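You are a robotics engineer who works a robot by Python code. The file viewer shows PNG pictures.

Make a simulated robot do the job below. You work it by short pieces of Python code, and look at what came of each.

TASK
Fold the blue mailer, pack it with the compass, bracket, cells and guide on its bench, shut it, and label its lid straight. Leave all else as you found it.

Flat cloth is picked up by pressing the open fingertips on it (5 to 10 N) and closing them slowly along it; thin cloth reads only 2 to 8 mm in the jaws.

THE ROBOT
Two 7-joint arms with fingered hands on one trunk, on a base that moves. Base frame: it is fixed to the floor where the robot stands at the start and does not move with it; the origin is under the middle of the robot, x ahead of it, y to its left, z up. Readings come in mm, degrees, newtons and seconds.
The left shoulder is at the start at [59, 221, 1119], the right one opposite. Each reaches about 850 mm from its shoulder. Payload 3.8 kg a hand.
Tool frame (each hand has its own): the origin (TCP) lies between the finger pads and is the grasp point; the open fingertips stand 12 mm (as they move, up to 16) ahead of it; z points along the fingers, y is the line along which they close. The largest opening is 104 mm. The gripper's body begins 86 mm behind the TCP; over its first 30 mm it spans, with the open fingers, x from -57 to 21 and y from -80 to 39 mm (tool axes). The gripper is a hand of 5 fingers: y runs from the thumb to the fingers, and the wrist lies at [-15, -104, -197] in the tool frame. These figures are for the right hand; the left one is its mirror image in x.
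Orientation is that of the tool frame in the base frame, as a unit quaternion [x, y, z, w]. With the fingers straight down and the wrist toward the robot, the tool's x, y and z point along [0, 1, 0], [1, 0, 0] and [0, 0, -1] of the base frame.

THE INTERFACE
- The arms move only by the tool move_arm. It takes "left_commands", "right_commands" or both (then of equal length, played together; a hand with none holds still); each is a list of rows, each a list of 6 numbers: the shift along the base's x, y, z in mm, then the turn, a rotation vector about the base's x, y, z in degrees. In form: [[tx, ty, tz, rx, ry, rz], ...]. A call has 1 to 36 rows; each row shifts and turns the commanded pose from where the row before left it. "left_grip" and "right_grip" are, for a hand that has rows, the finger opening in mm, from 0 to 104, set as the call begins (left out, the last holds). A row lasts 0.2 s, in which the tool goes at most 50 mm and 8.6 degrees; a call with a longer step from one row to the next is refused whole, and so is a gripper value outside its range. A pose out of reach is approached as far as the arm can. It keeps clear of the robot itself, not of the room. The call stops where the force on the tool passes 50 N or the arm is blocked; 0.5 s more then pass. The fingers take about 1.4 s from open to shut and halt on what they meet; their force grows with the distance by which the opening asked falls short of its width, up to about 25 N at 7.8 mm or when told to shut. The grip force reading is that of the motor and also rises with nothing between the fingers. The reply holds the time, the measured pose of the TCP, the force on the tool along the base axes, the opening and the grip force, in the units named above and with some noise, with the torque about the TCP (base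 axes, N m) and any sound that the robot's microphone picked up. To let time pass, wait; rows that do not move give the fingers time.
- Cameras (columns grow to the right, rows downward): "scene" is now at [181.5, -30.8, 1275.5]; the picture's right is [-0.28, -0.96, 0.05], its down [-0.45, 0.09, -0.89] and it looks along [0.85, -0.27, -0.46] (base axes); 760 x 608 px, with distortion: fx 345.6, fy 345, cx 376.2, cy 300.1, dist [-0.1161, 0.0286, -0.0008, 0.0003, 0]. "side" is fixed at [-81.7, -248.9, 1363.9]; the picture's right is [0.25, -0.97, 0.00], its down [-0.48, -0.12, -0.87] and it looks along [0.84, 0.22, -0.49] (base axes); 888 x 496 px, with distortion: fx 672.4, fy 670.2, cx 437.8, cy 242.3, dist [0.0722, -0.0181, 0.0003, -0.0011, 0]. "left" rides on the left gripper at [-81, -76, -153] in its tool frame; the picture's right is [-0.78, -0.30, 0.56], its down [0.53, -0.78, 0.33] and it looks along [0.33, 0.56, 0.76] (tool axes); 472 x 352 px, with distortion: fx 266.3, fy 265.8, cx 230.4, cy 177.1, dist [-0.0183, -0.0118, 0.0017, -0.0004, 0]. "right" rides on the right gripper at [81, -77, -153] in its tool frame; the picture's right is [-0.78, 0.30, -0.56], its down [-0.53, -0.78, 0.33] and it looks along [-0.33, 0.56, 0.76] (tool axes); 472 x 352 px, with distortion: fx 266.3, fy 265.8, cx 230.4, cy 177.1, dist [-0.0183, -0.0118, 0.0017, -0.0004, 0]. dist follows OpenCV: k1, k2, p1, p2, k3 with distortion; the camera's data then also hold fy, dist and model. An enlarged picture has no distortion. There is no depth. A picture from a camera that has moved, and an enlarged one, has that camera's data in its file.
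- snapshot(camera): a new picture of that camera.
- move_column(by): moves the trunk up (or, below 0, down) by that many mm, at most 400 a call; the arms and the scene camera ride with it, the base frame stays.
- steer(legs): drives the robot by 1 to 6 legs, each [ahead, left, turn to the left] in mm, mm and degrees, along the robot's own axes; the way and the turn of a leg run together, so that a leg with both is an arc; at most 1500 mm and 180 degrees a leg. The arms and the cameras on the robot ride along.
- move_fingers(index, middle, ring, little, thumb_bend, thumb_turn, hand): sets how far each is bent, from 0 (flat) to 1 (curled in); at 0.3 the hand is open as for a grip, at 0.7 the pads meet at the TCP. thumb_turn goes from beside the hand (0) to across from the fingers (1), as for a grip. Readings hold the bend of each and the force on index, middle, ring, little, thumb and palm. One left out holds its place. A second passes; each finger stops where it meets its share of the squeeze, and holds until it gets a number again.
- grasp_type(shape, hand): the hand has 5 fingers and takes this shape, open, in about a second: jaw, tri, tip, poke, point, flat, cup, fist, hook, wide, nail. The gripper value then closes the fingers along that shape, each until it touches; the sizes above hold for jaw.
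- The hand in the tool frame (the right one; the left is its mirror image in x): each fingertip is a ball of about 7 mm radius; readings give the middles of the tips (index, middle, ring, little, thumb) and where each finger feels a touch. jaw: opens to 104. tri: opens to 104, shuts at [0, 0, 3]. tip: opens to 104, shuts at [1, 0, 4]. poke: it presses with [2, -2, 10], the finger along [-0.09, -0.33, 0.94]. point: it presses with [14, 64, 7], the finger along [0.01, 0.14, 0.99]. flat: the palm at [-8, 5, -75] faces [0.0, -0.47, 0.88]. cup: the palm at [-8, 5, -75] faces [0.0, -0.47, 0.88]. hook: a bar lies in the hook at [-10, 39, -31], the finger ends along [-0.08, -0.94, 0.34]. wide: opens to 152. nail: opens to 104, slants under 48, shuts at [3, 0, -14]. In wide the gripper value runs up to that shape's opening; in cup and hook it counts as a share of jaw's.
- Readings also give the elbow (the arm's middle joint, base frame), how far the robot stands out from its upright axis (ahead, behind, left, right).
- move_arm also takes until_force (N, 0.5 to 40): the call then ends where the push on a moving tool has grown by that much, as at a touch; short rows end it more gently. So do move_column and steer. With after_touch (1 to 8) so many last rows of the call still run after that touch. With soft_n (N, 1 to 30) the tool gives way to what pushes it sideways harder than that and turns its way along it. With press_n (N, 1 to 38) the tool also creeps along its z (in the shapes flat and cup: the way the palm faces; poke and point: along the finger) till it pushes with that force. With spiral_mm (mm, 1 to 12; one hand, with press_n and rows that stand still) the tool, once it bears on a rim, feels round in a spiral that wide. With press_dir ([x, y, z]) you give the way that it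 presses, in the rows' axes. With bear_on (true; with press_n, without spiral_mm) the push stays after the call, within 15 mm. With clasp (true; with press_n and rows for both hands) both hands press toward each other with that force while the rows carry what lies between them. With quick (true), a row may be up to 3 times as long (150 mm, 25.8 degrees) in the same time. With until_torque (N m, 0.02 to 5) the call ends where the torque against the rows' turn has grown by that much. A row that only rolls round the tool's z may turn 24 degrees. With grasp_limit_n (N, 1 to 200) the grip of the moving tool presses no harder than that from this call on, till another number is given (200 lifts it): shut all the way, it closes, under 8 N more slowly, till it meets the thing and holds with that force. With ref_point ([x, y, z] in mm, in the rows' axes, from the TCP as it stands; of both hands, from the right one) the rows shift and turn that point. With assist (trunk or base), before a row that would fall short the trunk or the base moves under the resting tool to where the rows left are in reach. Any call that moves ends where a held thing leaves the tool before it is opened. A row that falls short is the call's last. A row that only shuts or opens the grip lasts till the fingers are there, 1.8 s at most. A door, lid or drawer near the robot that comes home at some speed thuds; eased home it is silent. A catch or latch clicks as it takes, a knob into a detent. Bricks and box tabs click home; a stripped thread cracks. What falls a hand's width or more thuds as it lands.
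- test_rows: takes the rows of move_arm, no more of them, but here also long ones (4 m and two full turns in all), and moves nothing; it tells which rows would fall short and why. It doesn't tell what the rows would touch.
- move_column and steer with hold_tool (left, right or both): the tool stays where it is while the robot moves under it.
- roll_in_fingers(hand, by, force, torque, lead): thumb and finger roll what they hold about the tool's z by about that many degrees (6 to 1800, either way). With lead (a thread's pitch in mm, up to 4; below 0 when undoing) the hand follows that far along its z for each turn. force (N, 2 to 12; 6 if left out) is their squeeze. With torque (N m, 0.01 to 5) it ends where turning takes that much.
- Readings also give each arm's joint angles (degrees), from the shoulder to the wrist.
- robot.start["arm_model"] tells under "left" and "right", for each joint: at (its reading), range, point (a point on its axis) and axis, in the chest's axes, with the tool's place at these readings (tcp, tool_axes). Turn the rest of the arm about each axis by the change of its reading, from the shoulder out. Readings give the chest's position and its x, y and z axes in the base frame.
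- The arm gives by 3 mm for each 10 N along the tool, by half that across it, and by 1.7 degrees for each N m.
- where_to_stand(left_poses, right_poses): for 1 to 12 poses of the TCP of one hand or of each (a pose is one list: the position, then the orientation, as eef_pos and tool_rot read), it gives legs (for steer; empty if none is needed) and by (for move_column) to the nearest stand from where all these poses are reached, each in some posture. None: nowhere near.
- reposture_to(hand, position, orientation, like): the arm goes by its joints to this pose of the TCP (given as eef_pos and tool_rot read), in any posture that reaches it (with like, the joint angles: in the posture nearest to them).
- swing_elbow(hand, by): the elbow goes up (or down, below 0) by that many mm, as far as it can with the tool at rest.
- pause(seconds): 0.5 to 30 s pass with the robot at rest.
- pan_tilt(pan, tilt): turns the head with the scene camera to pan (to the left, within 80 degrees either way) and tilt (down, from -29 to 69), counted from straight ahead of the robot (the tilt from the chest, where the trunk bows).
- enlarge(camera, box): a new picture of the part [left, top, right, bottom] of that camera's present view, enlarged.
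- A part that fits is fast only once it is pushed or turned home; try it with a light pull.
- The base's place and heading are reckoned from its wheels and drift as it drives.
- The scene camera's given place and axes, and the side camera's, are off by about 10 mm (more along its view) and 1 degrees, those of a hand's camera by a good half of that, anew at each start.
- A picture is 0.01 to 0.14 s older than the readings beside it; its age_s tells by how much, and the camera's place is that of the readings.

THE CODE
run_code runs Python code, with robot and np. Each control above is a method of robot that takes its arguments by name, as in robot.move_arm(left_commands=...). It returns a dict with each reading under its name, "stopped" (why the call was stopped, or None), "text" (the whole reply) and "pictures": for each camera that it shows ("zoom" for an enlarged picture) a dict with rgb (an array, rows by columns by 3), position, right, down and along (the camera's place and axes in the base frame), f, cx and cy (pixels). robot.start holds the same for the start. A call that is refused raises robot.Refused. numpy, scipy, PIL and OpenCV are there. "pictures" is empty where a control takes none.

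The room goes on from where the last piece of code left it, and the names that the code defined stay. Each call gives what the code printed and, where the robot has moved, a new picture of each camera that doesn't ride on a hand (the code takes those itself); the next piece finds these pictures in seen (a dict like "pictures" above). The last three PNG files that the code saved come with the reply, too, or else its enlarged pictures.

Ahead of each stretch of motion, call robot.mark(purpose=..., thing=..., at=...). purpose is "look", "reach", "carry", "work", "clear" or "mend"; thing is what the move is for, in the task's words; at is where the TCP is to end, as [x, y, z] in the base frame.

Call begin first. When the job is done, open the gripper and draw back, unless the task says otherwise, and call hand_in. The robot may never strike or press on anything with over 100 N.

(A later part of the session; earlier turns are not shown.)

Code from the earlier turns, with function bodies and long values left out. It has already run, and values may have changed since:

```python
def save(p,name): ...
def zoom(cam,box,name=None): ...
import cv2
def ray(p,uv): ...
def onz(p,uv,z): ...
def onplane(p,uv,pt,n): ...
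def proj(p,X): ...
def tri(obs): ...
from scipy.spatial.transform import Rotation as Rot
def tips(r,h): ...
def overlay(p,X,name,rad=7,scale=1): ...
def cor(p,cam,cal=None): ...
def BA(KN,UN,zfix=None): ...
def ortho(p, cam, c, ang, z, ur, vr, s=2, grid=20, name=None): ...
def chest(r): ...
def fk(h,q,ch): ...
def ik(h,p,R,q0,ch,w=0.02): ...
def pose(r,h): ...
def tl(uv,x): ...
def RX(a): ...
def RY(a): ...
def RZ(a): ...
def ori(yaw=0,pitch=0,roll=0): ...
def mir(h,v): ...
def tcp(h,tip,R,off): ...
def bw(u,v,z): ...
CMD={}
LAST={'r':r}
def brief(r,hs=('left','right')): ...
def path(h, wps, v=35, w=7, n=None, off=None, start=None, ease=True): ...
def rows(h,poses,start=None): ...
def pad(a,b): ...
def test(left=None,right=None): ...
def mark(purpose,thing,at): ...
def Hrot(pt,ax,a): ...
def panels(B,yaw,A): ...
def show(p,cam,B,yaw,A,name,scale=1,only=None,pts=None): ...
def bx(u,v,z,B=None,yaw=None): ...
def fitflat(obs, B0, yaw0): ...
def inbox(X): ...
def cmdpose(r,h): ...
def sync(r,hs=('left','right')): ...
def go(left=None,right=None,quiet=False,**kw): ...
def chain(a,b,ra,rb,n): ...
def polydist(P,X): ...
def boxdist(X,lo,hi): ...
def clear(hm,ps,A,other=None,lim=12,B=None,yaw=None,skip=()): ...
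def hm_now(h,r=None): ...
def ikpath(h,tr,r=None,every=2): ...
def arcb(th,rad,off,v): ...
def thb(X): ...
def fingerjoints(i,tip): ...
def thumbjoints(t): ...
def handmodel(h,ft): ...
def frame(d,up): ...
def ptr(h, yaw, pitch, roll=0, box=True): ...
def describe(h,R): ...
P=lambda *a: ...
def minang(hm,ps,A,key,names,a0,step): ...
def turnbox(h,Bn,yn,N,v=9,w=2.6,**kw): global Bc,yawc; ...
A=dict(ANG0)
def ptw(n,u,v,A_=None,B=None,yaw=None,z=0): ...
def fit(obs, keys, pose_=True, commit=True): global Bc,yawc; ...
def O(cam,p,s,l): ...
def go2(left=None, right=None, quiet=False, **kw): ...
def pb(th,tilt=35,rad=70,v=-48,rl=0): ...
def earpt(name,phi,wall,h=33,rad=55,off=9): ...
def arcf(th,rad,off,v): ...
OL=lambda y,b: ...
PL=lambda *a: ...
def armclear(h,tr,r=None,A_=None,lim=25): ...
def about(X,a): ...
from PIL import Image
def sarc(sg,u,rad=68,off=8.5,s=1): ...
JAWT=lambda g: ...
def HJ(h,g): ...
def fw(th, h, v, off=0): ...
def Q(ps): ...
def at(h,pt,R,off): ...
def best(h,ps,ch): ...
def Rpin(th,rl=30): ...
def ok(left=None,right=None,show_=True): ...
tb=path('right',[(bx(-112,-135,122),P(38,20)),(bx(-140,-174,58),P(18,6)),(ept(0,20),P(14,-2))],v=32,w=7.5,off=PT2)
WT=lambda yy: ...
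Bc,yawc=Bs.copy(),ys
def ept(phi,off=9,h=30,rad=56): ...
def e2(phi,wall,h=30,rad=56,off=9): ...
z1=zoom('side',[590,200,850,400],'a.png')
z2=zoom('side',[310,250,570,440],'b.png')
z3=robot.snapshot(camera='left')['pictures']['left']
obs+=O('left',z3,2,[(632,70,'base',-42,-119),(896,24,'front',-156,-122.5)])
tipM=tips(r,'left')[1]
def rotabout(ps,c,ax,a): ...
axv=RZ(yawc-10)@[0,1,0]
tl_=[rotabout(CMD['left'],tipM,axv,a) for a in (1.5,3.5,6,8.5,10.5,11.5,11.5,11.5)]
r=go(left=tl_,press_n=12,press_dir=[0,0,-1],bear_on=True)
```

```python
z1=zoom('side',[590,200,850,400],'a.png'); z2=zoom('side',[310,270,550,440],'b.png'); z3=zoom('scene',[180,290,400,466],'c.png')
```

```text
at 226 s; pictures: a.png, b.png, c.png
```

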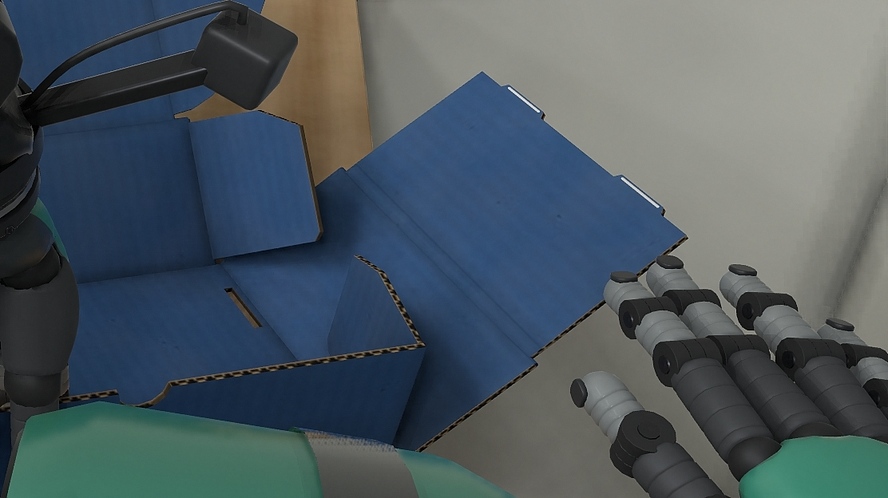

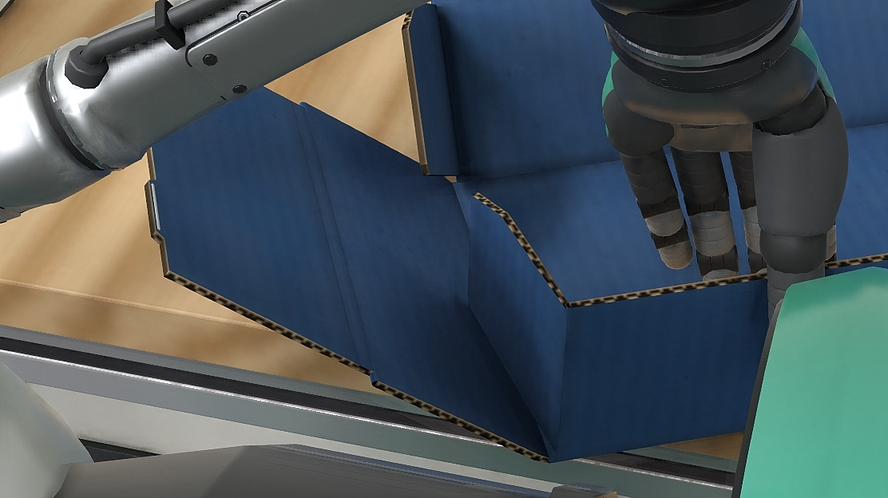

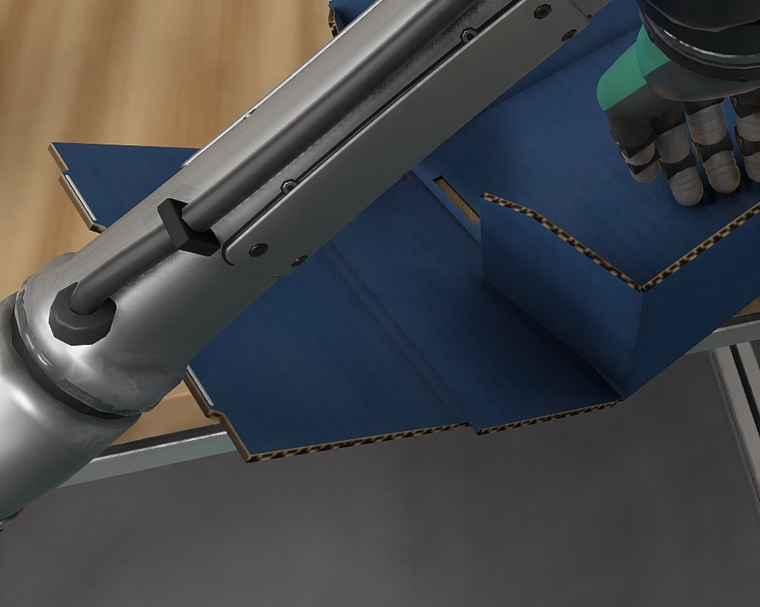

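```python
A.update(front=80)
obs=O('side',z1,1,[(243,307,'base',42,-119),(483,72,'ir',74,-284),(686,236,'ir',-74,-284),(535,362,'sr',-80,-203),(418,345,'front',-156,-122.5),(356,257,'efr',-139,-197),(300,125,'ebr',139,-197),(176,119,'lid',156,-114.5)])
obs+=O('side',z2,1,[(168,271,'il',-74,284),(374,380,'sl',-80,203),(570,303,'front',-156,122.5),(478,194,'efl',-139,197)])
obs+=O('scene',z3,1,[(53,142,'il',74,284),(252,455,'il',-74,284),(643,287,'front',-156,122.5),(486,194,'efl',-139,197),(457,200,'base',42,119)])
fit(obs,['sl','sr','front','efr','efl','back','ebr'])
print(inbox(ptw('efl',-82,197,z=-3)),inbox(ptw('efr',-82,-197,z=-3)))
```

```text
fit [ 526.7 -227.8  863.3] 27.2 {'sl': np.float64(39.4), 'sr': np.float64(39.3), 'front': np.float64(83.5), 'efr': np.float64(78.4), 'efl': np.float64(79.0), 'back': np.float64(51.2), 'ebr': np.float64(71.5)} res [-0.3  0.4 -1.  -0.4  0.4  0.6 -0.1  0.8  1.9 -0.6 -0.  -0.7  0.   0.3 -0.5  0.7  0.1  1.4  0.6  0.7 -1.   0.4 -0.3 -0.3 -0.2 -1.   0.1 -0.1 -0.5
 -0.1 -0.4 -0.8  0.3 -0.7]
[ -7.  138.2   9.8] [  -7.2 -139.     9.8]
at 226 s; pictures: none, as the robot has not moved
```

```python
print(r['right_fingertips'],r['right_bend'])
ftF=[list(t) for t in r['right_fingertips']]; HF=handmodel('right',ftF); pr=pose(r,'right')
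def drawhm(p,cam,hm,ps,name,scale=1):
    q=cor(p,cam); im=cv2.resize(p['rgb'],None,fx=scale,fy=scale,interpolation=cv2.INTER_CUBIC); im=np.clip((im/255.)**0.65*255,0,255).astype('u1')
    for s,n in zip(*hm):
        if not(n.startswith('thumb') or n=='palm'): continue
        X=ps[0]+ps[1]@s[:3]; u=proj(q,X)*scale; d=(X-q['position'])@q['along']
        cv2.circle(im,(int(u[0]),int(u[1])),int(s[3]*q['f']/d*scale),(255,255,0) if n!='palm' else (0,255,255),1,cv2.LINE_AA)
    Image.fromarray(im).save(name)
za=zoom('scene',[535,230,735,390]); zb=robot.snapshot(camera='right')['pictures']['right']; zc=zoom('side',[730,280,888,496])
drawhm(za,'scene',HF,pr,'a.png'); drawhm(zb,'right',HF,pr,'b.png',2); drawhm(zc,'side',HF,pr,'c.png')
```

```text
[[11.8, 96.7, -24.2], [-11.0, 102.9, -16.3], [-33.9, 98.3, -25.0], [-53.8, 75.1, -35.5], [41.6, 55.5, -46.8]] [0.0, 0.01, 0.0, 0.0, 0.71, 0.0]
at 226 s; pictures: a.png, b.png, c.png
```

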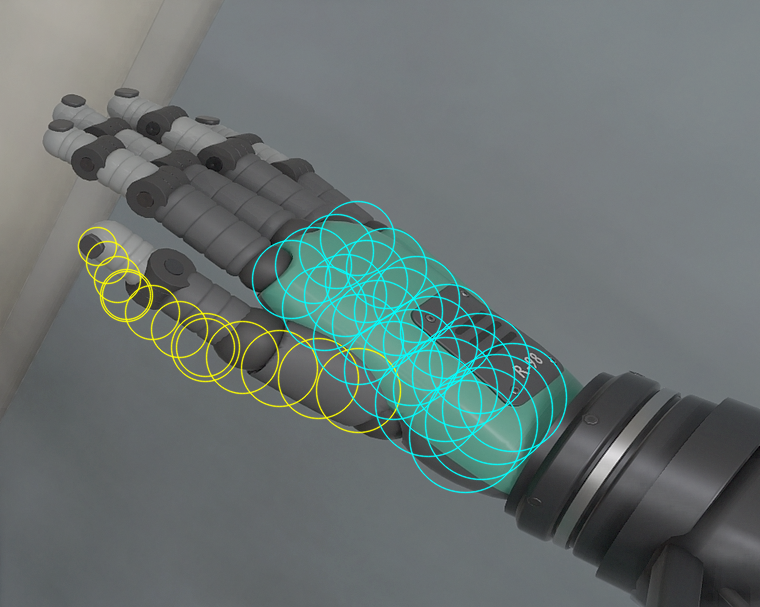

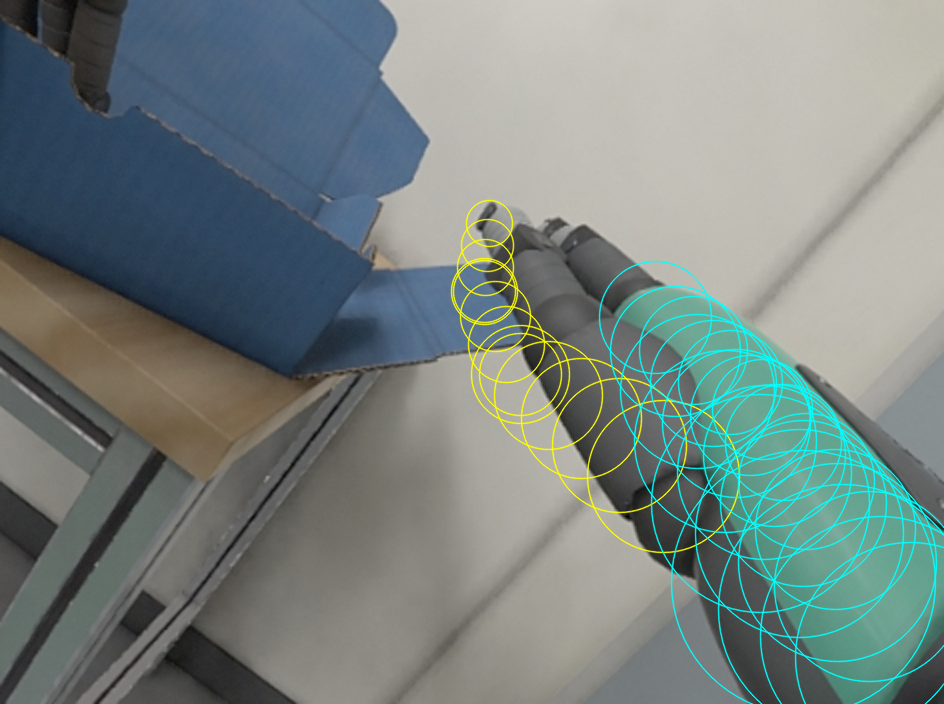

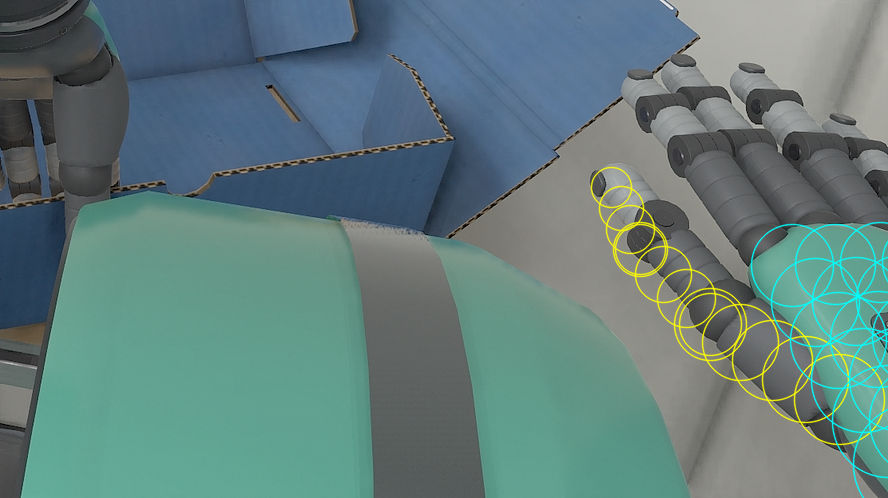

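```python
def flatmodel(ft):
    S_,N_=handmodel('right',ft); keep=np.array([not n.startswith('thumb') for n in N_]); b=np.array([5,-27,-92.]); t=np.array(ft[4]); m=b+(t-b)*.45
    T=np.array(chain(b,m,15,13,5)+chain(m,t,11,7.5,7)); return np.vstack([S_[keep],T]),np.r_[N_[keep],['thumb']*len(T)]
HF=flatmodel(ftF); MT2=np.array(ftF[1]); OTH=hm_now('left'); sync(r,['right'])
def RF(p,y=-15): return ori(yawc+y,p)
print(inbox(tips(r,'right')[1]))
ta=path('right',[(bx(-30,-150,135),RF(-26,-12)),(bx(65,-143,125),RF(-16)),(bx(92,-141,102),RF(-13))],v=30,w=6,off=MT2)
for i,ps in enumerate(ta): print(i,np.round(inbox(ps[0]+ps[1]@MT2)),clear(HF,ps,A,OTH,lim=25))
tb=path('right',[(bx(87,-140,90),RF(-13)),(bx(70,-138,90),RF(-16)),(bx(57,-136,86),RF(-19)),(bx(45,-133,81),RF(-22))],v=8,w=3,off=MT2,start=tb and ta[-1])
a=51
for i,ps in enumerate(tb):
    Ax={**A,'ebr':71.5+max(0,a-68)*.5}; a=minang(HF,ps,Ax,'back',['ebr'],a,.5)
    print(i,np.round(inbox(ps[0]+ps[1]@MT2)),a,clear(HF,ps,{**Ax,'back':a},OTH,lim=25))
for p in(-24,-26,-28,-30):
    ps=at('right',bx(45,-133,81),RF(p),MT2); print(p,clear(HF,ps,{**A,'back':84,'ebr':79},OTH,lim=25))
ok(right=ta+tb); armclear('right',ta+tb)
```

```text
[-130.6 -183.4  128.6]
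0 [-119. -178.  130.] 
1 [ -98. -169.  133.] 
2 [ -71. -160.  134.] 
3 [ -45. -153.  135.] 
4 [ -17. -148.  135.] 
5 [  10. -146.  133.] other:cam15
6 [  38. -144.  130.] other:cam-17
7 [  65. -143.  125.] other:cam-38
8 [  84. -142.  111.] ebr:middleD17 other:cam-27
9 [  92. -141.  102.] ebr:middleD10 other:wrist-21
0 [  92. -141.   99.] 51 ebr:middleD7 other:wrist-20
1 [  90. -140.   92.] 51 ebr:middleD0 other:wrist-19
2 [  83. -139.   90.] 59.0 ebr:middleD0 other:wrist-16
3 [  76. -139.   90.] 64.0 ebr:middleD0 other:wrist-10
4 [  68. -138.   90.] 68.5 ebr:middleD0 other:cam-3
5 [  61. -137.   88.] 74.5 ebr:middleD0 other:cam7
6 [  54. -135.   85.] 80.5 front:thumb21 ebr:middleD0 other:cam16
7 [  48. -134.   82.] 85.0 front:thumb15 efr:ringP24 ebr:middleD0 other:cam22
8 [  45. -133.   81.] 87.0 front:thumb11 efr:ringP21 ebr:middleD0
-24 front:thumb6 efr:ringP18 ebr:middleD-2
-26 front:thumb1 efr:ringP15 ebr:middleD-2 other:cam24
-28 front:thumb-4 efr:palm12 ebr:middleD-2 other:cam21
-30 front:thumb-9 efr:palm7 ebr:middleD-2 other:cam19
19 rows: every row is in reach
arm []
at 226 s; pictures: scene, side
```

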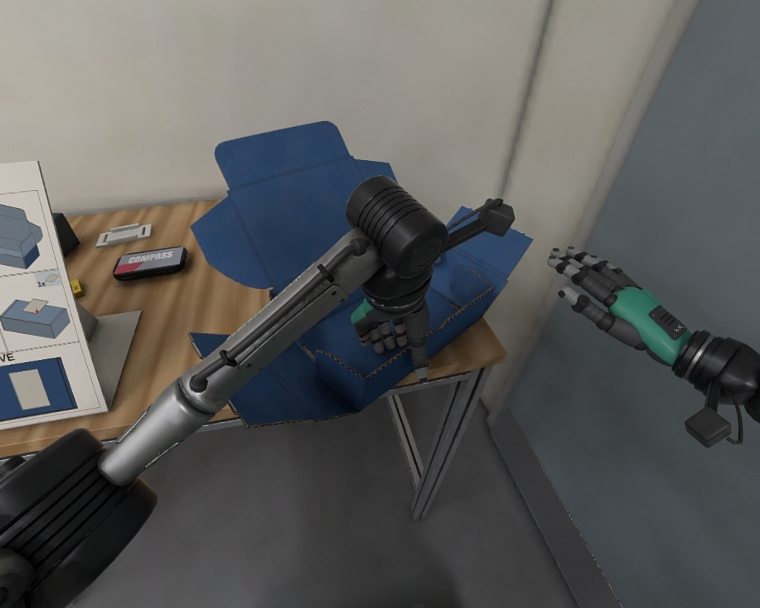

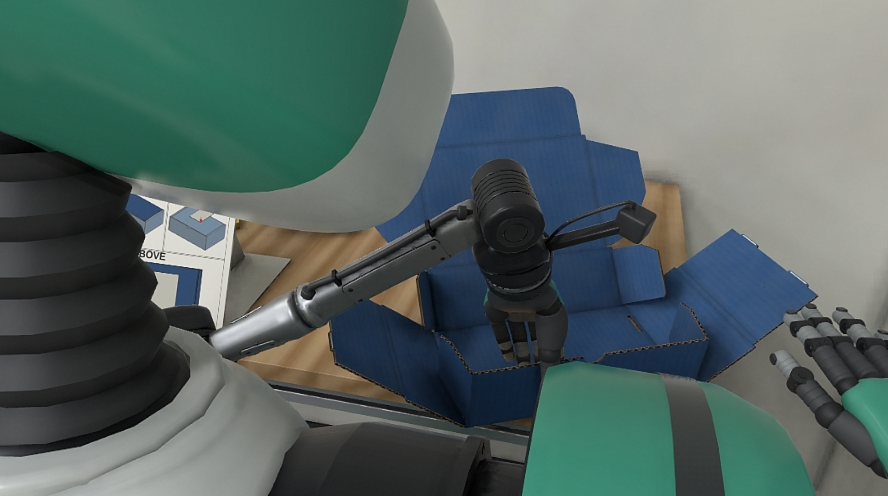

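```python
hl=OTH; print('Lcam',inbox(hl[1][0]+hl[1][1]@mir('left',[88,-84,-166])),'Lwrist',inbox(hl[1][0]+hl[1][1]@mir('left',[-15,-104,-197])))
for y in(-5,0,5,10):
    for p in(-13,-18,-22):
        ps=at('right',bx(92,-141,102),RF(p,y),MT2); ps2=at('right',bx(70,-143,116),RF(p-3,y),MT2)
        print(y,p,np.round(inbox(ps[0]+ps[1]@[88,-84,-166])),clear(HF,ps,A,OTH,lim=30,skip=('ebr',)),'|',clear(HF,ps2,A,OTH,lim=30,skip=('ebr',)))
```

```text
Lcam [-120.3   -5.3  236.2] Lwrist [-90.7  98.5 254. ]
-5 -13 [-114.  -24.  206.] other:cam-26 | other:cam-22
-5 -18 [-123.  -23.  187.] other:cam-9 | other:cam-4
-5 -22 [-128.  -22.  171.] other:cam6 | other:cam12
0 -13 [-124.  -42.  206.] other:cam-14 | other:cam-5
0 -18 [-132.  -42.  187.] other:cam1 | other:cam10
0 -22 [-137.  -42.  171.] other:cam15 | other:cam24
5 -13 [-132.  -61.  206.] other:cam3 | other:cam13
5 -18 [-140.  -62.  187.] other:cam16 | other:cam26
5 -22 [-145.  -62.  171.] other:cam28 | 
10 -13 [-138.  -81.  206.] other:cam21 | 
10 -18 [-146.  -82.  187.]  | 
10 -22 [-151.  -83.  171.]  |
at 226 s; pictures: none, as the robot has not moved
```

```python
cr=inbox(ptw('ebr',151,-172,z=-1.5)); print(cr)
ta=path('right',[(bx(-30,-155,130),RF(-28,2)),(bx(62,-143,119),RF(-22,6)),(bx(88,cr[1]-.5,101),RF(-19,6))],v=30,w=6,off=MT2)
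for i,ps in enumerate(ta): print(i,np.round(inbox(ps[0]+ps[1]@MT2)),clear(HF,ps,A,OTH,lim=25))
if ok(right=ta):
    mark('reach','blue mailer',ta[-1][0]); r=go2(right=ta); print(inbox(tips(r,'right')),r['right_fingertips'])
    z1=zoom('side',[590,200,750,330],'a.png'); z2=zoom('scene',[390,190,520,294],'b.png'); z3=robot.snapshot(camera='left')['pictures']['left']; show(z3,'left',Bc,yawc,A,'c.png',2,only=['ebr','back'])
```

```text
[  87.5 -138.2   84. ]
0 [-120. -180.  129.] 
1 [ -98. -173.  130.] 
2 [ -73. -165.  130.] 
3 [ -46. -159.  130.] 
4 [ -20. -153.  130.] 
5 [   7. -149.  128.] 
6 [  33. -147.  125.] 
7 [  59. -143.  120.] ebr:middleD22
8 [  79. -140.  109.] ebr:middleD14
9 [  88. -139.  101.] ebr:middleD8 other:cam22
10 rows: every row is in reach
t 228.3 stopped: None
  left [422.0, -232.9, 901.3] F [-1.5, 0.9, 9.8] M [0.24, -0.76, 0.06] gap 48.5 gf 5.4 ff [0.0, 11.5, 0.1, 0.1, 0.8, 0.0] elb [301.  93. 964.]
  right [585.6, -352.4, 916.2] F [1.0, -0.3, 0.7] M [-0.01, 0.03, 0.04] gap 0.0 gf 0.1 ff [0.0, 0.0, 0.0, 0.0, 0.0, 0.0] elb [ 165. -571. 1165.]
  extra {'left_still pressing with': 12, 'left_touch': [None, [13.4, 77.8, 5.4], None, None, [0.1, -4.1, -39.8]], "right joints allow a turn about the tool's z of": [0.0, 0.0]}
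[[  77.1 -116.9  107.5]
 [  87.9 -138.7  102.2]
 [  83.2 -162.2  109. ]
 [  60.1 -184.7  111.4]
 [  27.9  -93.5  116. ]] [[11.8, 96.7, -24.2], [-11.0, 102.9, -16.3], [-33.9, 98.3, -25.0], [-53.8, 75.1, -35.5], [40.2, 55.7, -47.6]]
at 228 s; pictures: scene, side, a.png, b.png, c.png
```

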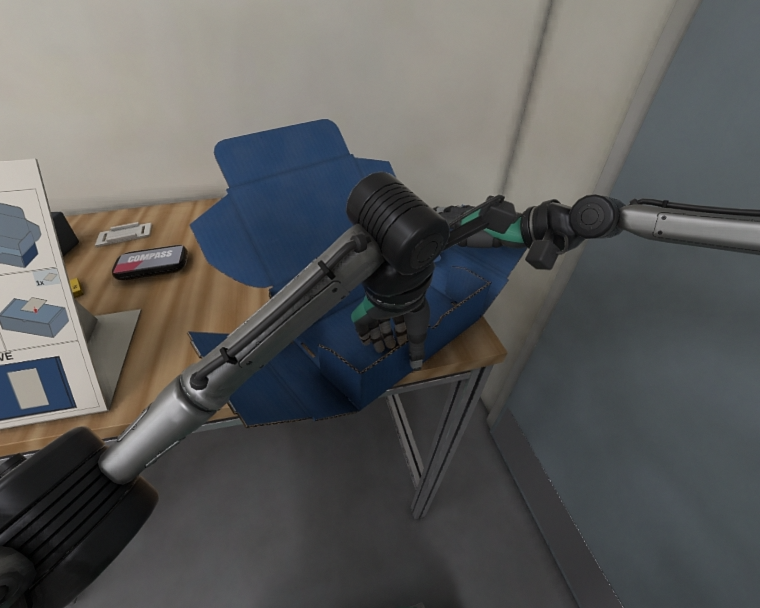

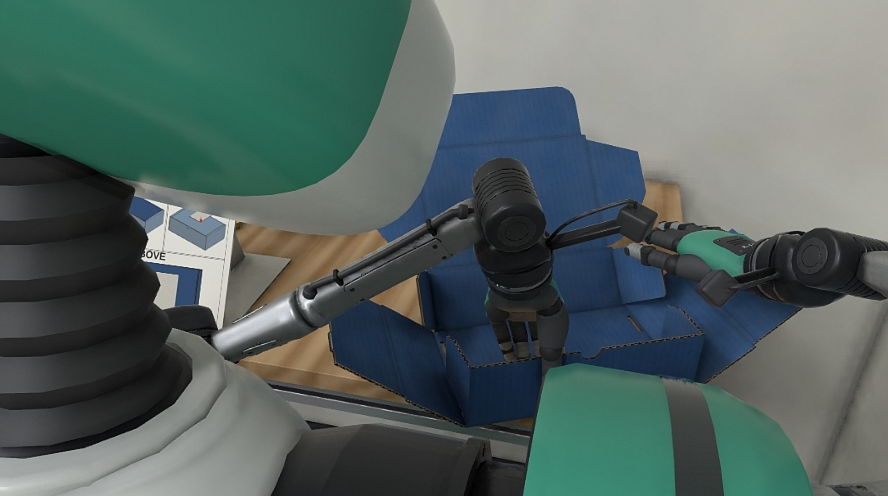

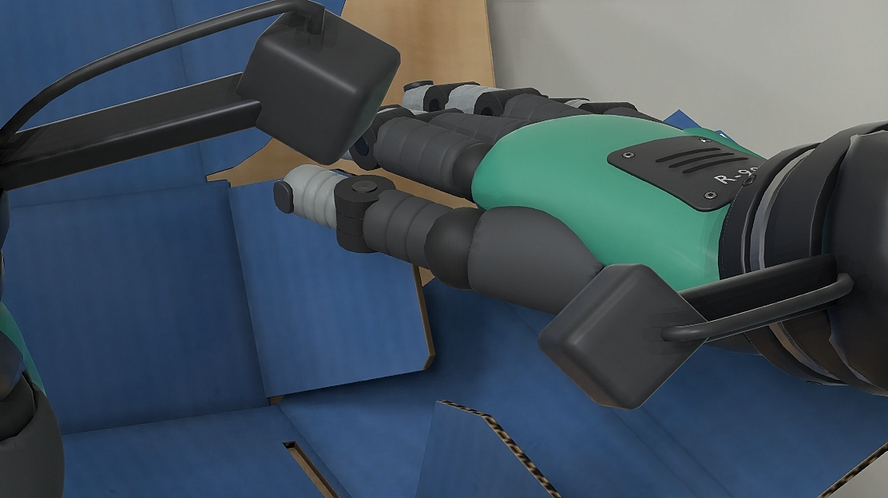

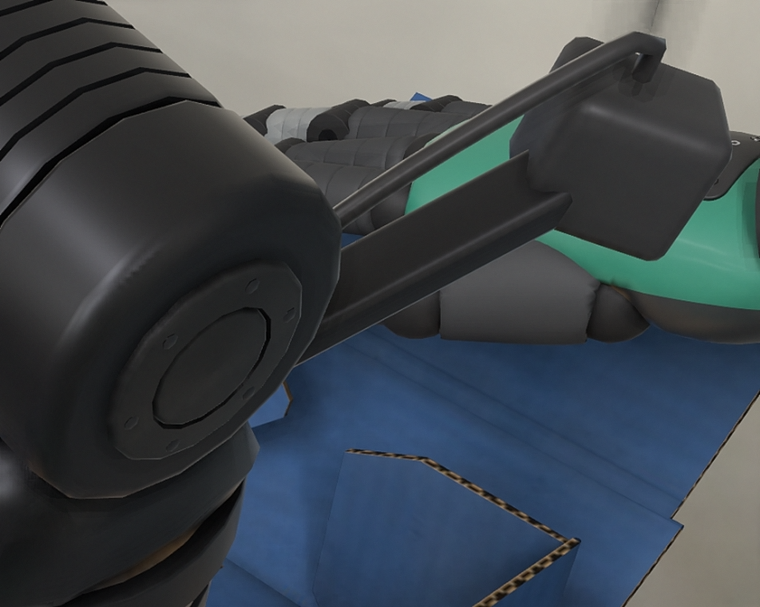

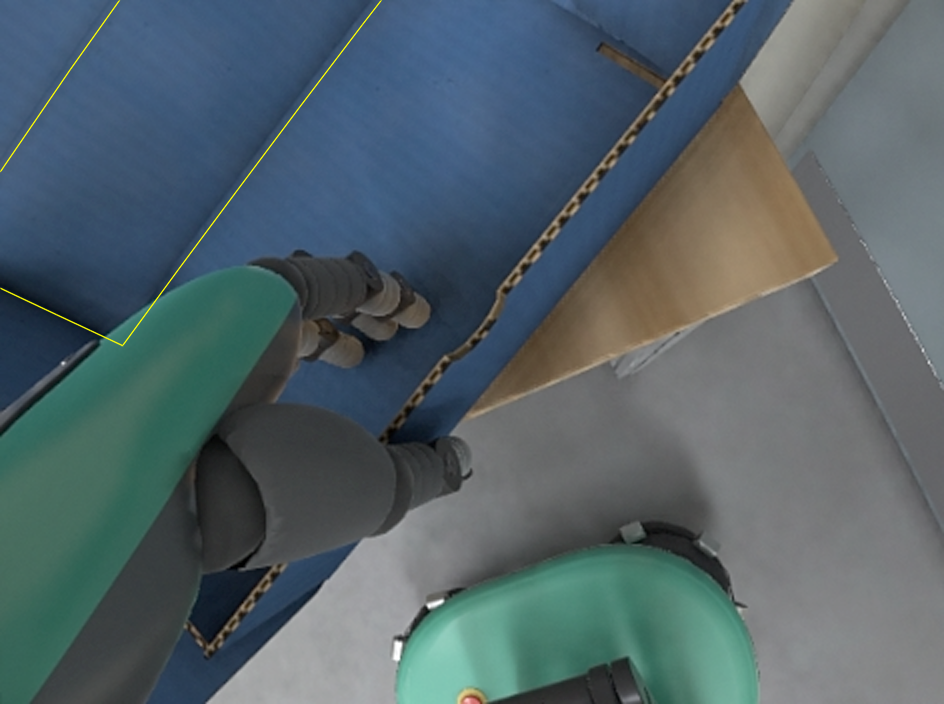

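```python
print(r['right_joint angles'],r['left_bend'],r['left_fingertips'][4])
A.update(front=89,efl=87,efr=87)
show(robot.snapshot(camera='right')['pictures']['right'],'right',Bc,yawc,A,'a.png',2,only=['ebr','back','efr','front'],pts=tips(r,'right')[:3])
show(zoom('side',[330,230,830,470]),'side',Bc,yawc,A,'b.png')
OTH=hm_now('left'); sync(r,['right'])
tb=path('right',[(bx(86,-138.5,89.5),RF(-19,6)),(bx(70,-137.5,89.5),RF(-19.5,2)),(bx(57,-135.5,86),RF(-20.5,-4)),(bx(45,-132,81.5),RF(-22,-10))],v=8,w=3,off=MT2)
a=51
for i,ps in enumerate(tb):
    Ax={**A,'ebr':71.5+max(0,a-68)*.5}; a=minang(HF,ps,Ax,'back',['ebr'],a,.5)
    print(i,np.round(inbox(ps[0]+ps[1]@MT2)),a,clear(HF,ps,{**Ax,'back':a},OTH,lim=25))
ok(right=tb); ikpath('right',tb,every=3)
```

```text
[-47.2, 108.4, 42.7, 103.6, 113.9, -17.4, -20.7] [0.26, 0.22, 0.24, 0.18, 0.72, 1.0] [0.5, 4.3, 2.3]
0 [  88. -139.   99.] 51 ebr:middleD6 other:cam24
1 [  87. -139.   93.] 51 ebr:middleD0
2 [  83. -138.   90.] 62.0 ebr:middleD0
3 [  75. -138.   90.] 65.5 ebr:middleD0
4 [  68. -137.   89.] 69.0 ebr:middleD0
5 [  62. -137.   88.] 73.5 front:thumb22 efr:thumb25 ebr:middleD0
6 [  57. -136.   86.] 78.0 front:thumb18 efr:thumb24 ebr:middleD0
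7 [  52. -134.   84.] 82.0 front:thumb15 ebr:middleD0
8 [  47. -133.   82.] 85.0 front:thumb12 ebr:middleD0
9 [  45. -132.   82.] 86.5 front:thumb10 efr:middleP24 ebr:middleD0
10 rows: every row is in reach
   0 [-48. 109.  43. 103. 115. -17. -22.] 0.0 elb [ 164. -569. 1163.]
   3 [-43. 107.  36. 107. 103. -14.  -9.] 0.0 elb [ 154. -572. 1166.]
   6 [-47. 100.  41. 117.  56. -19.  36.] 0.0 elb [ 130. -582. 1142.]
   9 [-54.  98.  46. 123.  33. -25.  60.] 0.0 elb [ 121. -585. 1130.]
at 228 s; pictures: scene, side, a.png, b.png
```

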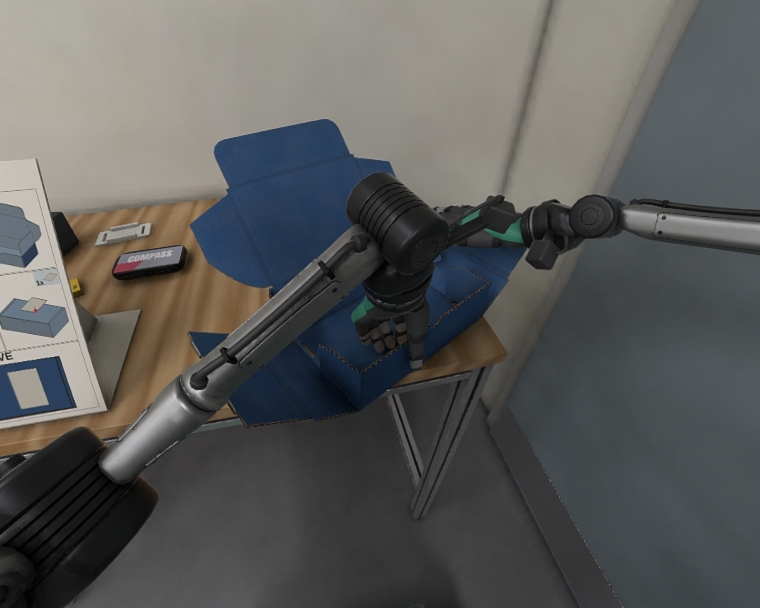

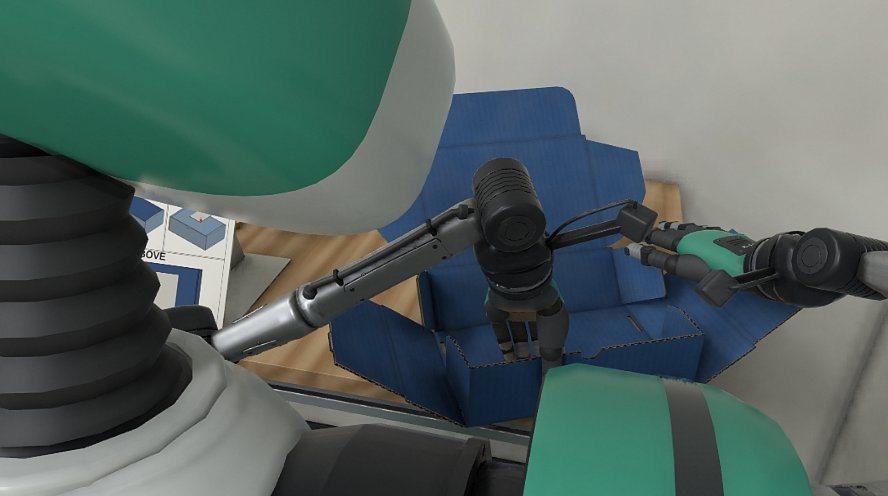

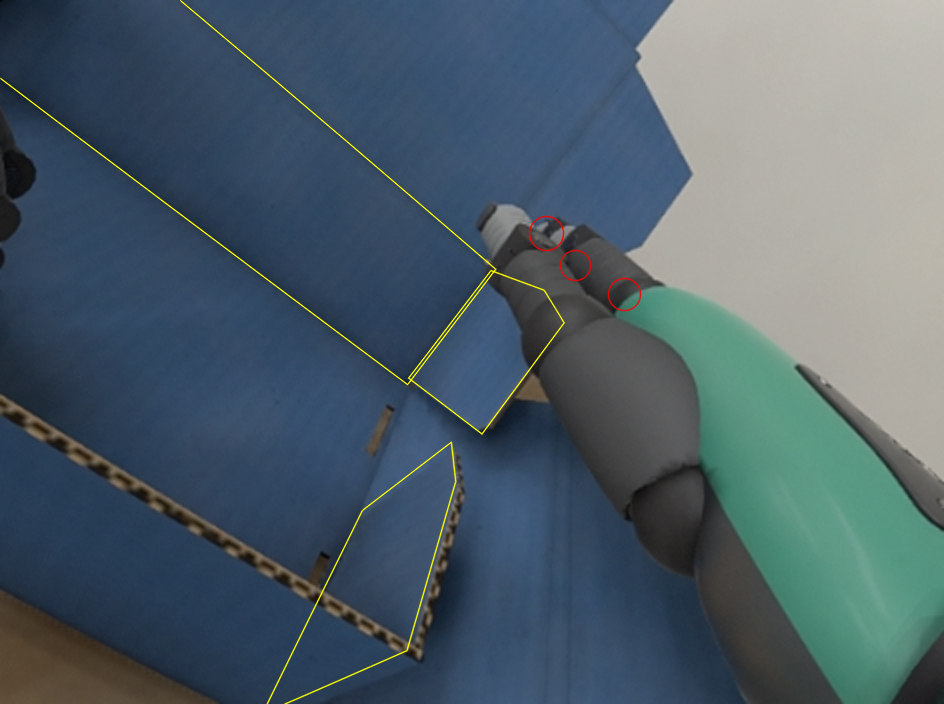

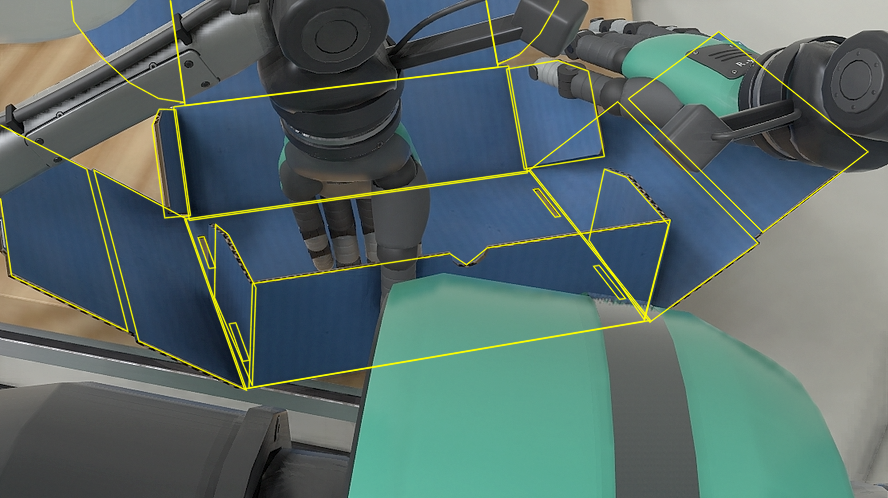

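```python
tb=path('right',[(bx(86,-138.5,89),RF(-19,6)),(bx(70,-138,89),RF(-19.5,4)),(bx(57,-137,85.5),RF(-20.5,1)),(bx(46,-132,81.5),RF(-22,-3))],v=6,w=3,off=MT2)
if ok(right=tb):
    mark('work','blue mailer',tb[-1][0]); r=go2(right=tb); print(inbox(tips(r,'right')),r['right_fingertips'],r['right_joint angles'])
    A.update(back=84,ebr=80,ebl=80)
    show(robot.snapshot(camera='right')['pictures']['right'],'right',Bc,yawc,A,'a.png',2,only=['ebr','back','efr','front'],pts=tips(r,'right')[:3])
    show(zoom('side',[300,60,830,450]),'side',Bc,yawc,A,'b.png')
```

```text
11 rows: every row is in reach
t 231.1 stopped: None
  left [423.0, -232.6, 900.4] F [-3.4, 0.9, 12.1] M [0.26, -1.1, 0.14] gap 33.3 gf 9.0 ff [0.0, 12.5, 0.1, 0.0, 5.6, 0.0] elb [301.  93. 964.]
  right [541.4, -353.5, 891.0] F [-0.5, 0.8, -0.2] M [-0.02, 0.0, 0.02] gap 0.0 gf 0.0 ff [0.1, 0.0, 0.0, 0.0, 0.0, 0.1] elb [ 119. -588. 1134.]
  extra {'left_still pressing with': 12, 'left_touch': [None, [14.5, 84.7, 2.2], None, None, [-1.6, 12.2, -33.7]], "right joints allow a turn about the tool's z of": [0.0, 0.0]}
[[  36.9 -111.5   86.2]
 [  46.3 -134.7   84.9]
 [  35.6 -157.2   87.3]
 [   9.1 -175.6   88.3]
 [  -8.2  -80.6   92.8]] [[11.8, 96.7, -24.2], [-10.9, 106.2, -19.2], [-33.9, 98.3, -25.0], [-53.8, 75.1, -35.5], [40.2, 55.7, -47.6]] [-41.8, 97.8, 34.4, 118.1, 54.1, -16.2, 36.3]
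at 231 s; pictures: scene, side, a.png, b.png
```

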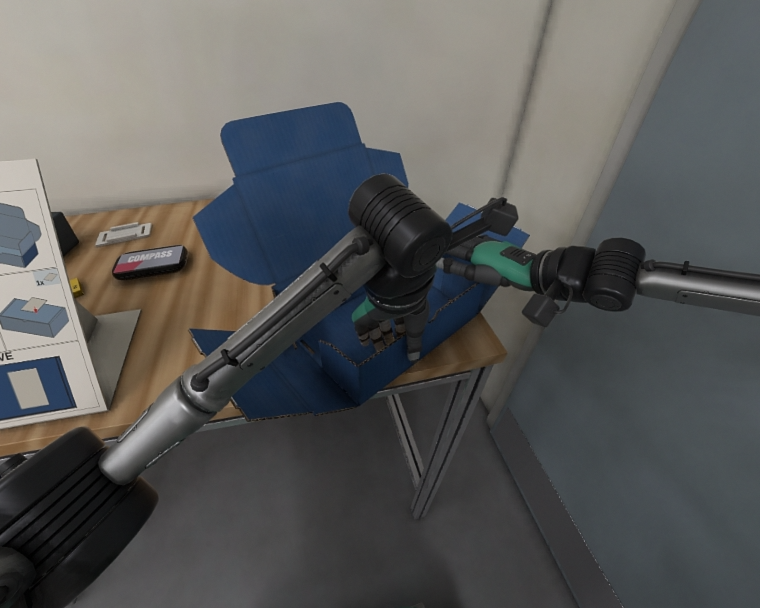

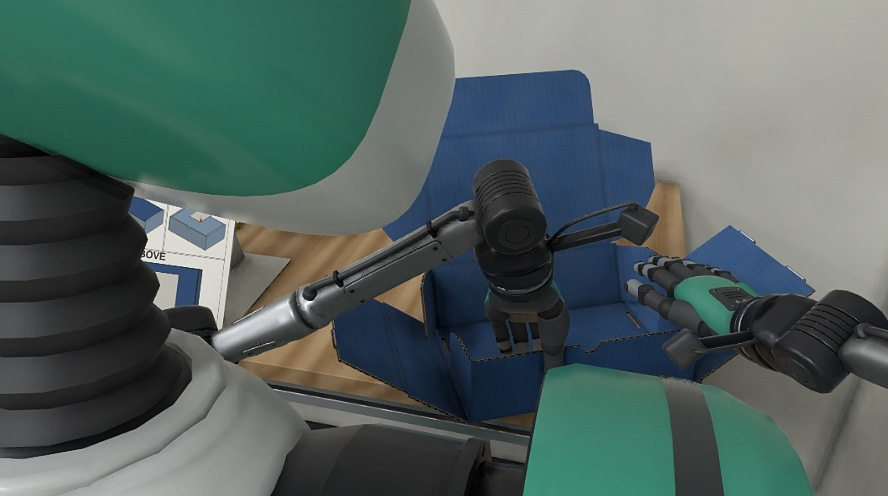

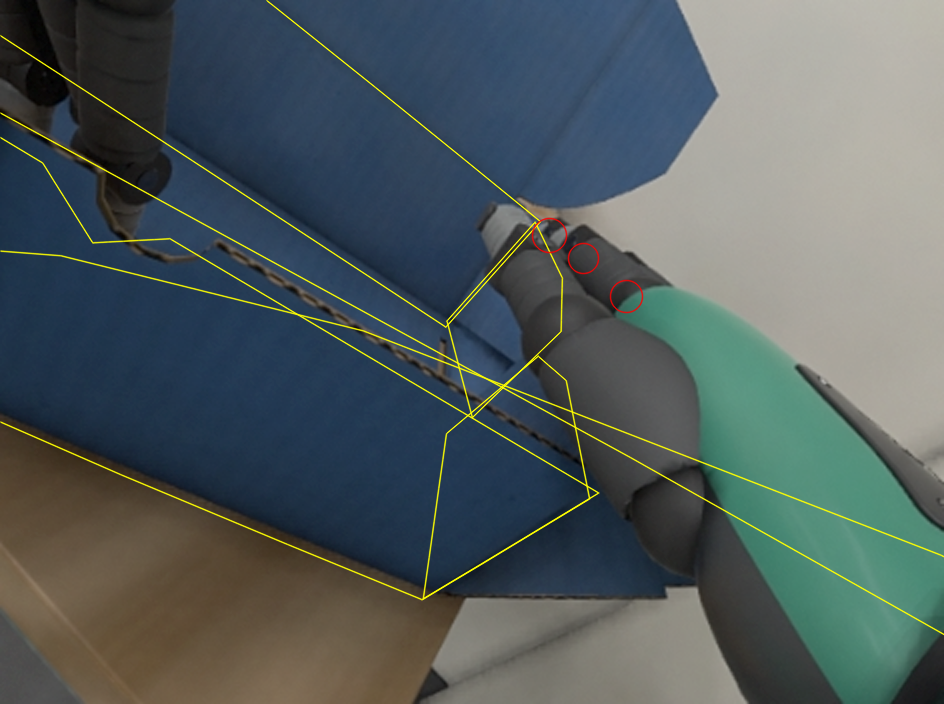

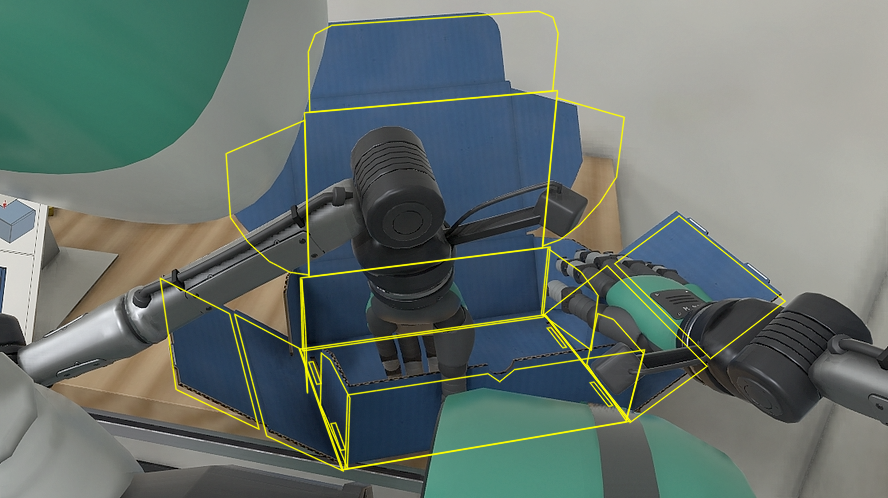

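```python
print(r['left_bend'],r['left_fingertips'][4],r['right_finger forces'],r['right_bend'])
z1=zoom('side',[590,210,750,350],'a.png'); z2=zoom('right',[200,70,340,200],'b.png'); z3=zoom('side',[400,50,680,260],'c.png')
```

```text
[0.26, 0.19, 0.24, 0.18, 0.32, 1.0] [-3.1, 18.6, -4.4] [0.1, 0.0, 0.0, 0.0, 0.0, 0.1] [0.0, 0.0, 0.0, 0.0, 0.71, 0.0]
at 231 s; pictures: a.png, b.png, c.png
```

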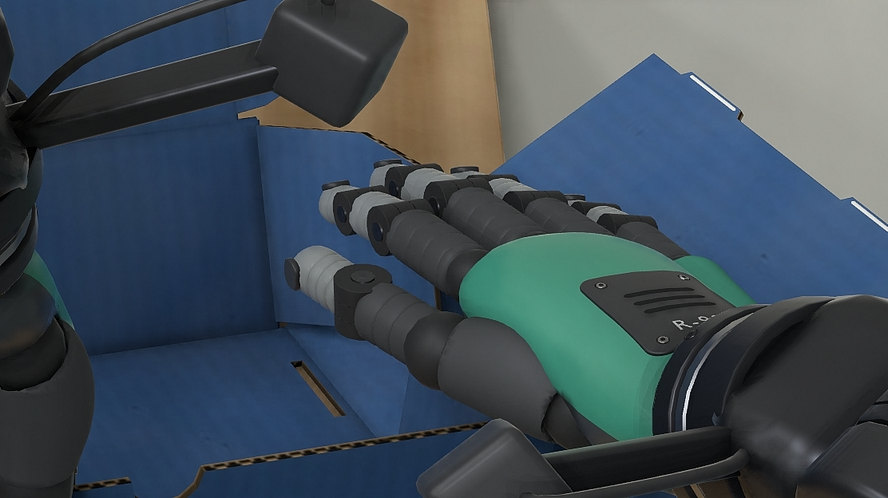

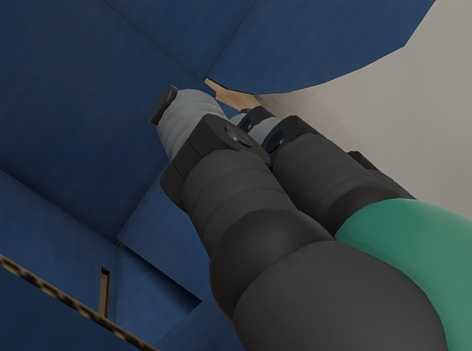

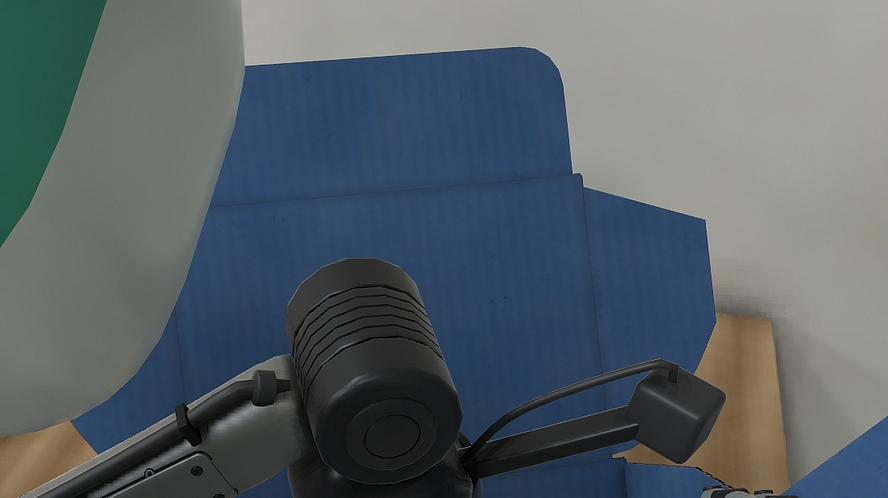

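```python
A.update(back=64,ebr=65,ebl=68,front=91)
z4=zoom('side',[310,270,550,440],'a.png')
obs=O('side',z1,1,[(258,119,'back',156,-122.5),(370,133,'ebr',151,-172),(318,388,'base',42,-119),(654,54,'ir',74,-284)])
obs+=O('side',z3,1,[(581,174,'lid',309.5,-114.5),(705,220,'wr',280,-182)])
obs+=O('right',z2,1,[(105,293,'base',42,-119),(202,302,'ebr',82,-192)][1:])
fit(obs,['back','lid','ebr','sr'],commit=False)
```

```text
fit [ 536.8 -226.   863.3] 27.1 {'back': np.float64(63.7), 'lid': np.float64(-4.6), 'ebr': np.float64(72.5), 'sr': np.float64(38.9)} res [ 1.2 -0.4 -2.9  0.9 -0.8 -0.7 -0.1  0.1  0.2  1.   0.1 -0.5  1.6  1.3]
at 231 s; pictures: a.png
```

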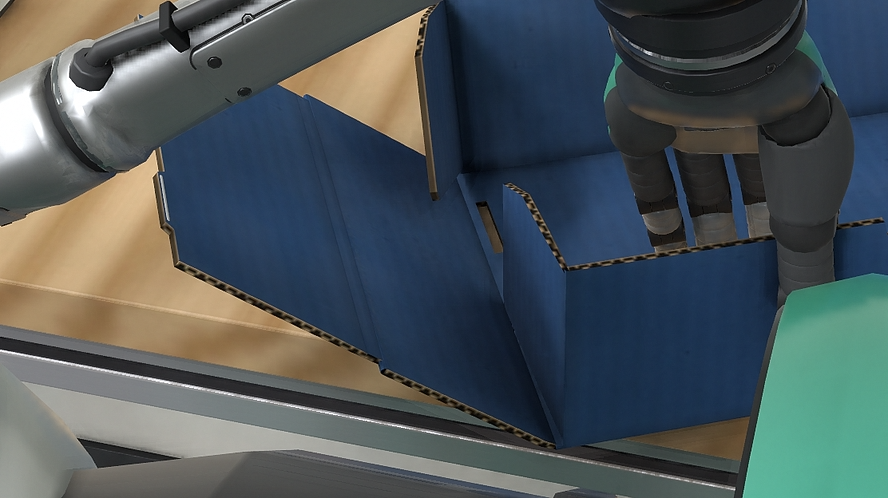

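```python
obs+=O('side',z4,1,[(490,227,'base',42,119),(180,260,'il',-74,284),(384,368,'sl',-80,203),(568,267,'front',-156,122.5),(506,185,'efl',-139,197),(307,95,'sl',80,203)])
fit(obs,['back','lid','ebr','sr','sl','front','efl'])
print(inbox(tips(r,'left')),inbox(tips(r,'right')))
mark('mend','blue mailer',pose(r,'left')[0])
r=robot.move_fingers(thumb_bend=0.75,hand='left'); LAST['r']=r; brief(r); print(r['left_bend'],r['left_fingertips'])
show(zoom('side',[330,230,830,470]),'side',Bc,yawc,A,'b.png'); show(robot.snapshot(camera='left')['pictures']['left'],'left',Bc,yawc,A,'a.png',2,only=['front','base','slotr-1'])
```

```text
fit [ 535.1 -227.5  863.3] 27.7 {'back': np.float64(63.6), 'lid': np.float64(-3.4), 'ebr': np.float64(73.0), 'sr': np.float64(38.6), 'sl': np.float64(39.4), 'front': np.float64(91.8), 'efl': np.float64(87.4)} res [ 0.9  0.1 -3.1  1.1 -0.4 -0.2 -0.4  0.2  0.3  1.  -0.  -0.6  1.7  1.5  0.1 -0.3  0.3  0.8  0.6 -0.  -0.8 -0.1 -0.1 -0.8  0.1 -0.4]
[[-46.7  16.9  14.5]
 [-30.7  27.1   8.2]
 [-31.7  48.3   9.5]
 [-21.   65.6  26.2]
 [-85.1  38.   34.3]] [[  28.2 -108.2   86.2]
 [  37.4 -131.5   84.9]
 [  26.4 -153.9   87.3]
 [  -0.2 -172.1   88.3]
 [ -16.6  -76.8   92.8]]
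t 232.0 stopped: None
  left [423.3, -232.7, 899.7] F [-2.2, 0.4, 12.2] M [0.22, -1.09, 0.05] gap 38.5 gf 7.9 ff [0.0, 12.6, 0.0, 0.0, 3.0, 0.1] elb [301.  93. 964.]
  right [541.9, -353.4, 891.1] F [0.3, -0.4, -0.5] M [0.01, -0.01, -0.03] gap 0.0 gf 0.0 ff [0.0, 0.0, 0.0, 0.1, 0.0, 0.0] elb [ 121. -584. 1138.]
  extra {'left_mean force': [-0.9, 0.77, 12.25], 'left_touch': [None, [13.2, 83.4, 2.4], None, None, [-8.3, 3.4, -38.3]], 'right_mean force': [0.11, -0.05, 0.02]}
[0.26, 0.19, 0.24, 0.18, 0.33, 0.83] [[-6.5, 66.5, -2.7], [8.9, 78.4, -4.1], [28.5, 69.3, -5.1], [45.2, 65.3, -25.0], [-3.4, 13.6, -2.4]]
at 232 s; pictures: scene, side, b.png, a.png
```

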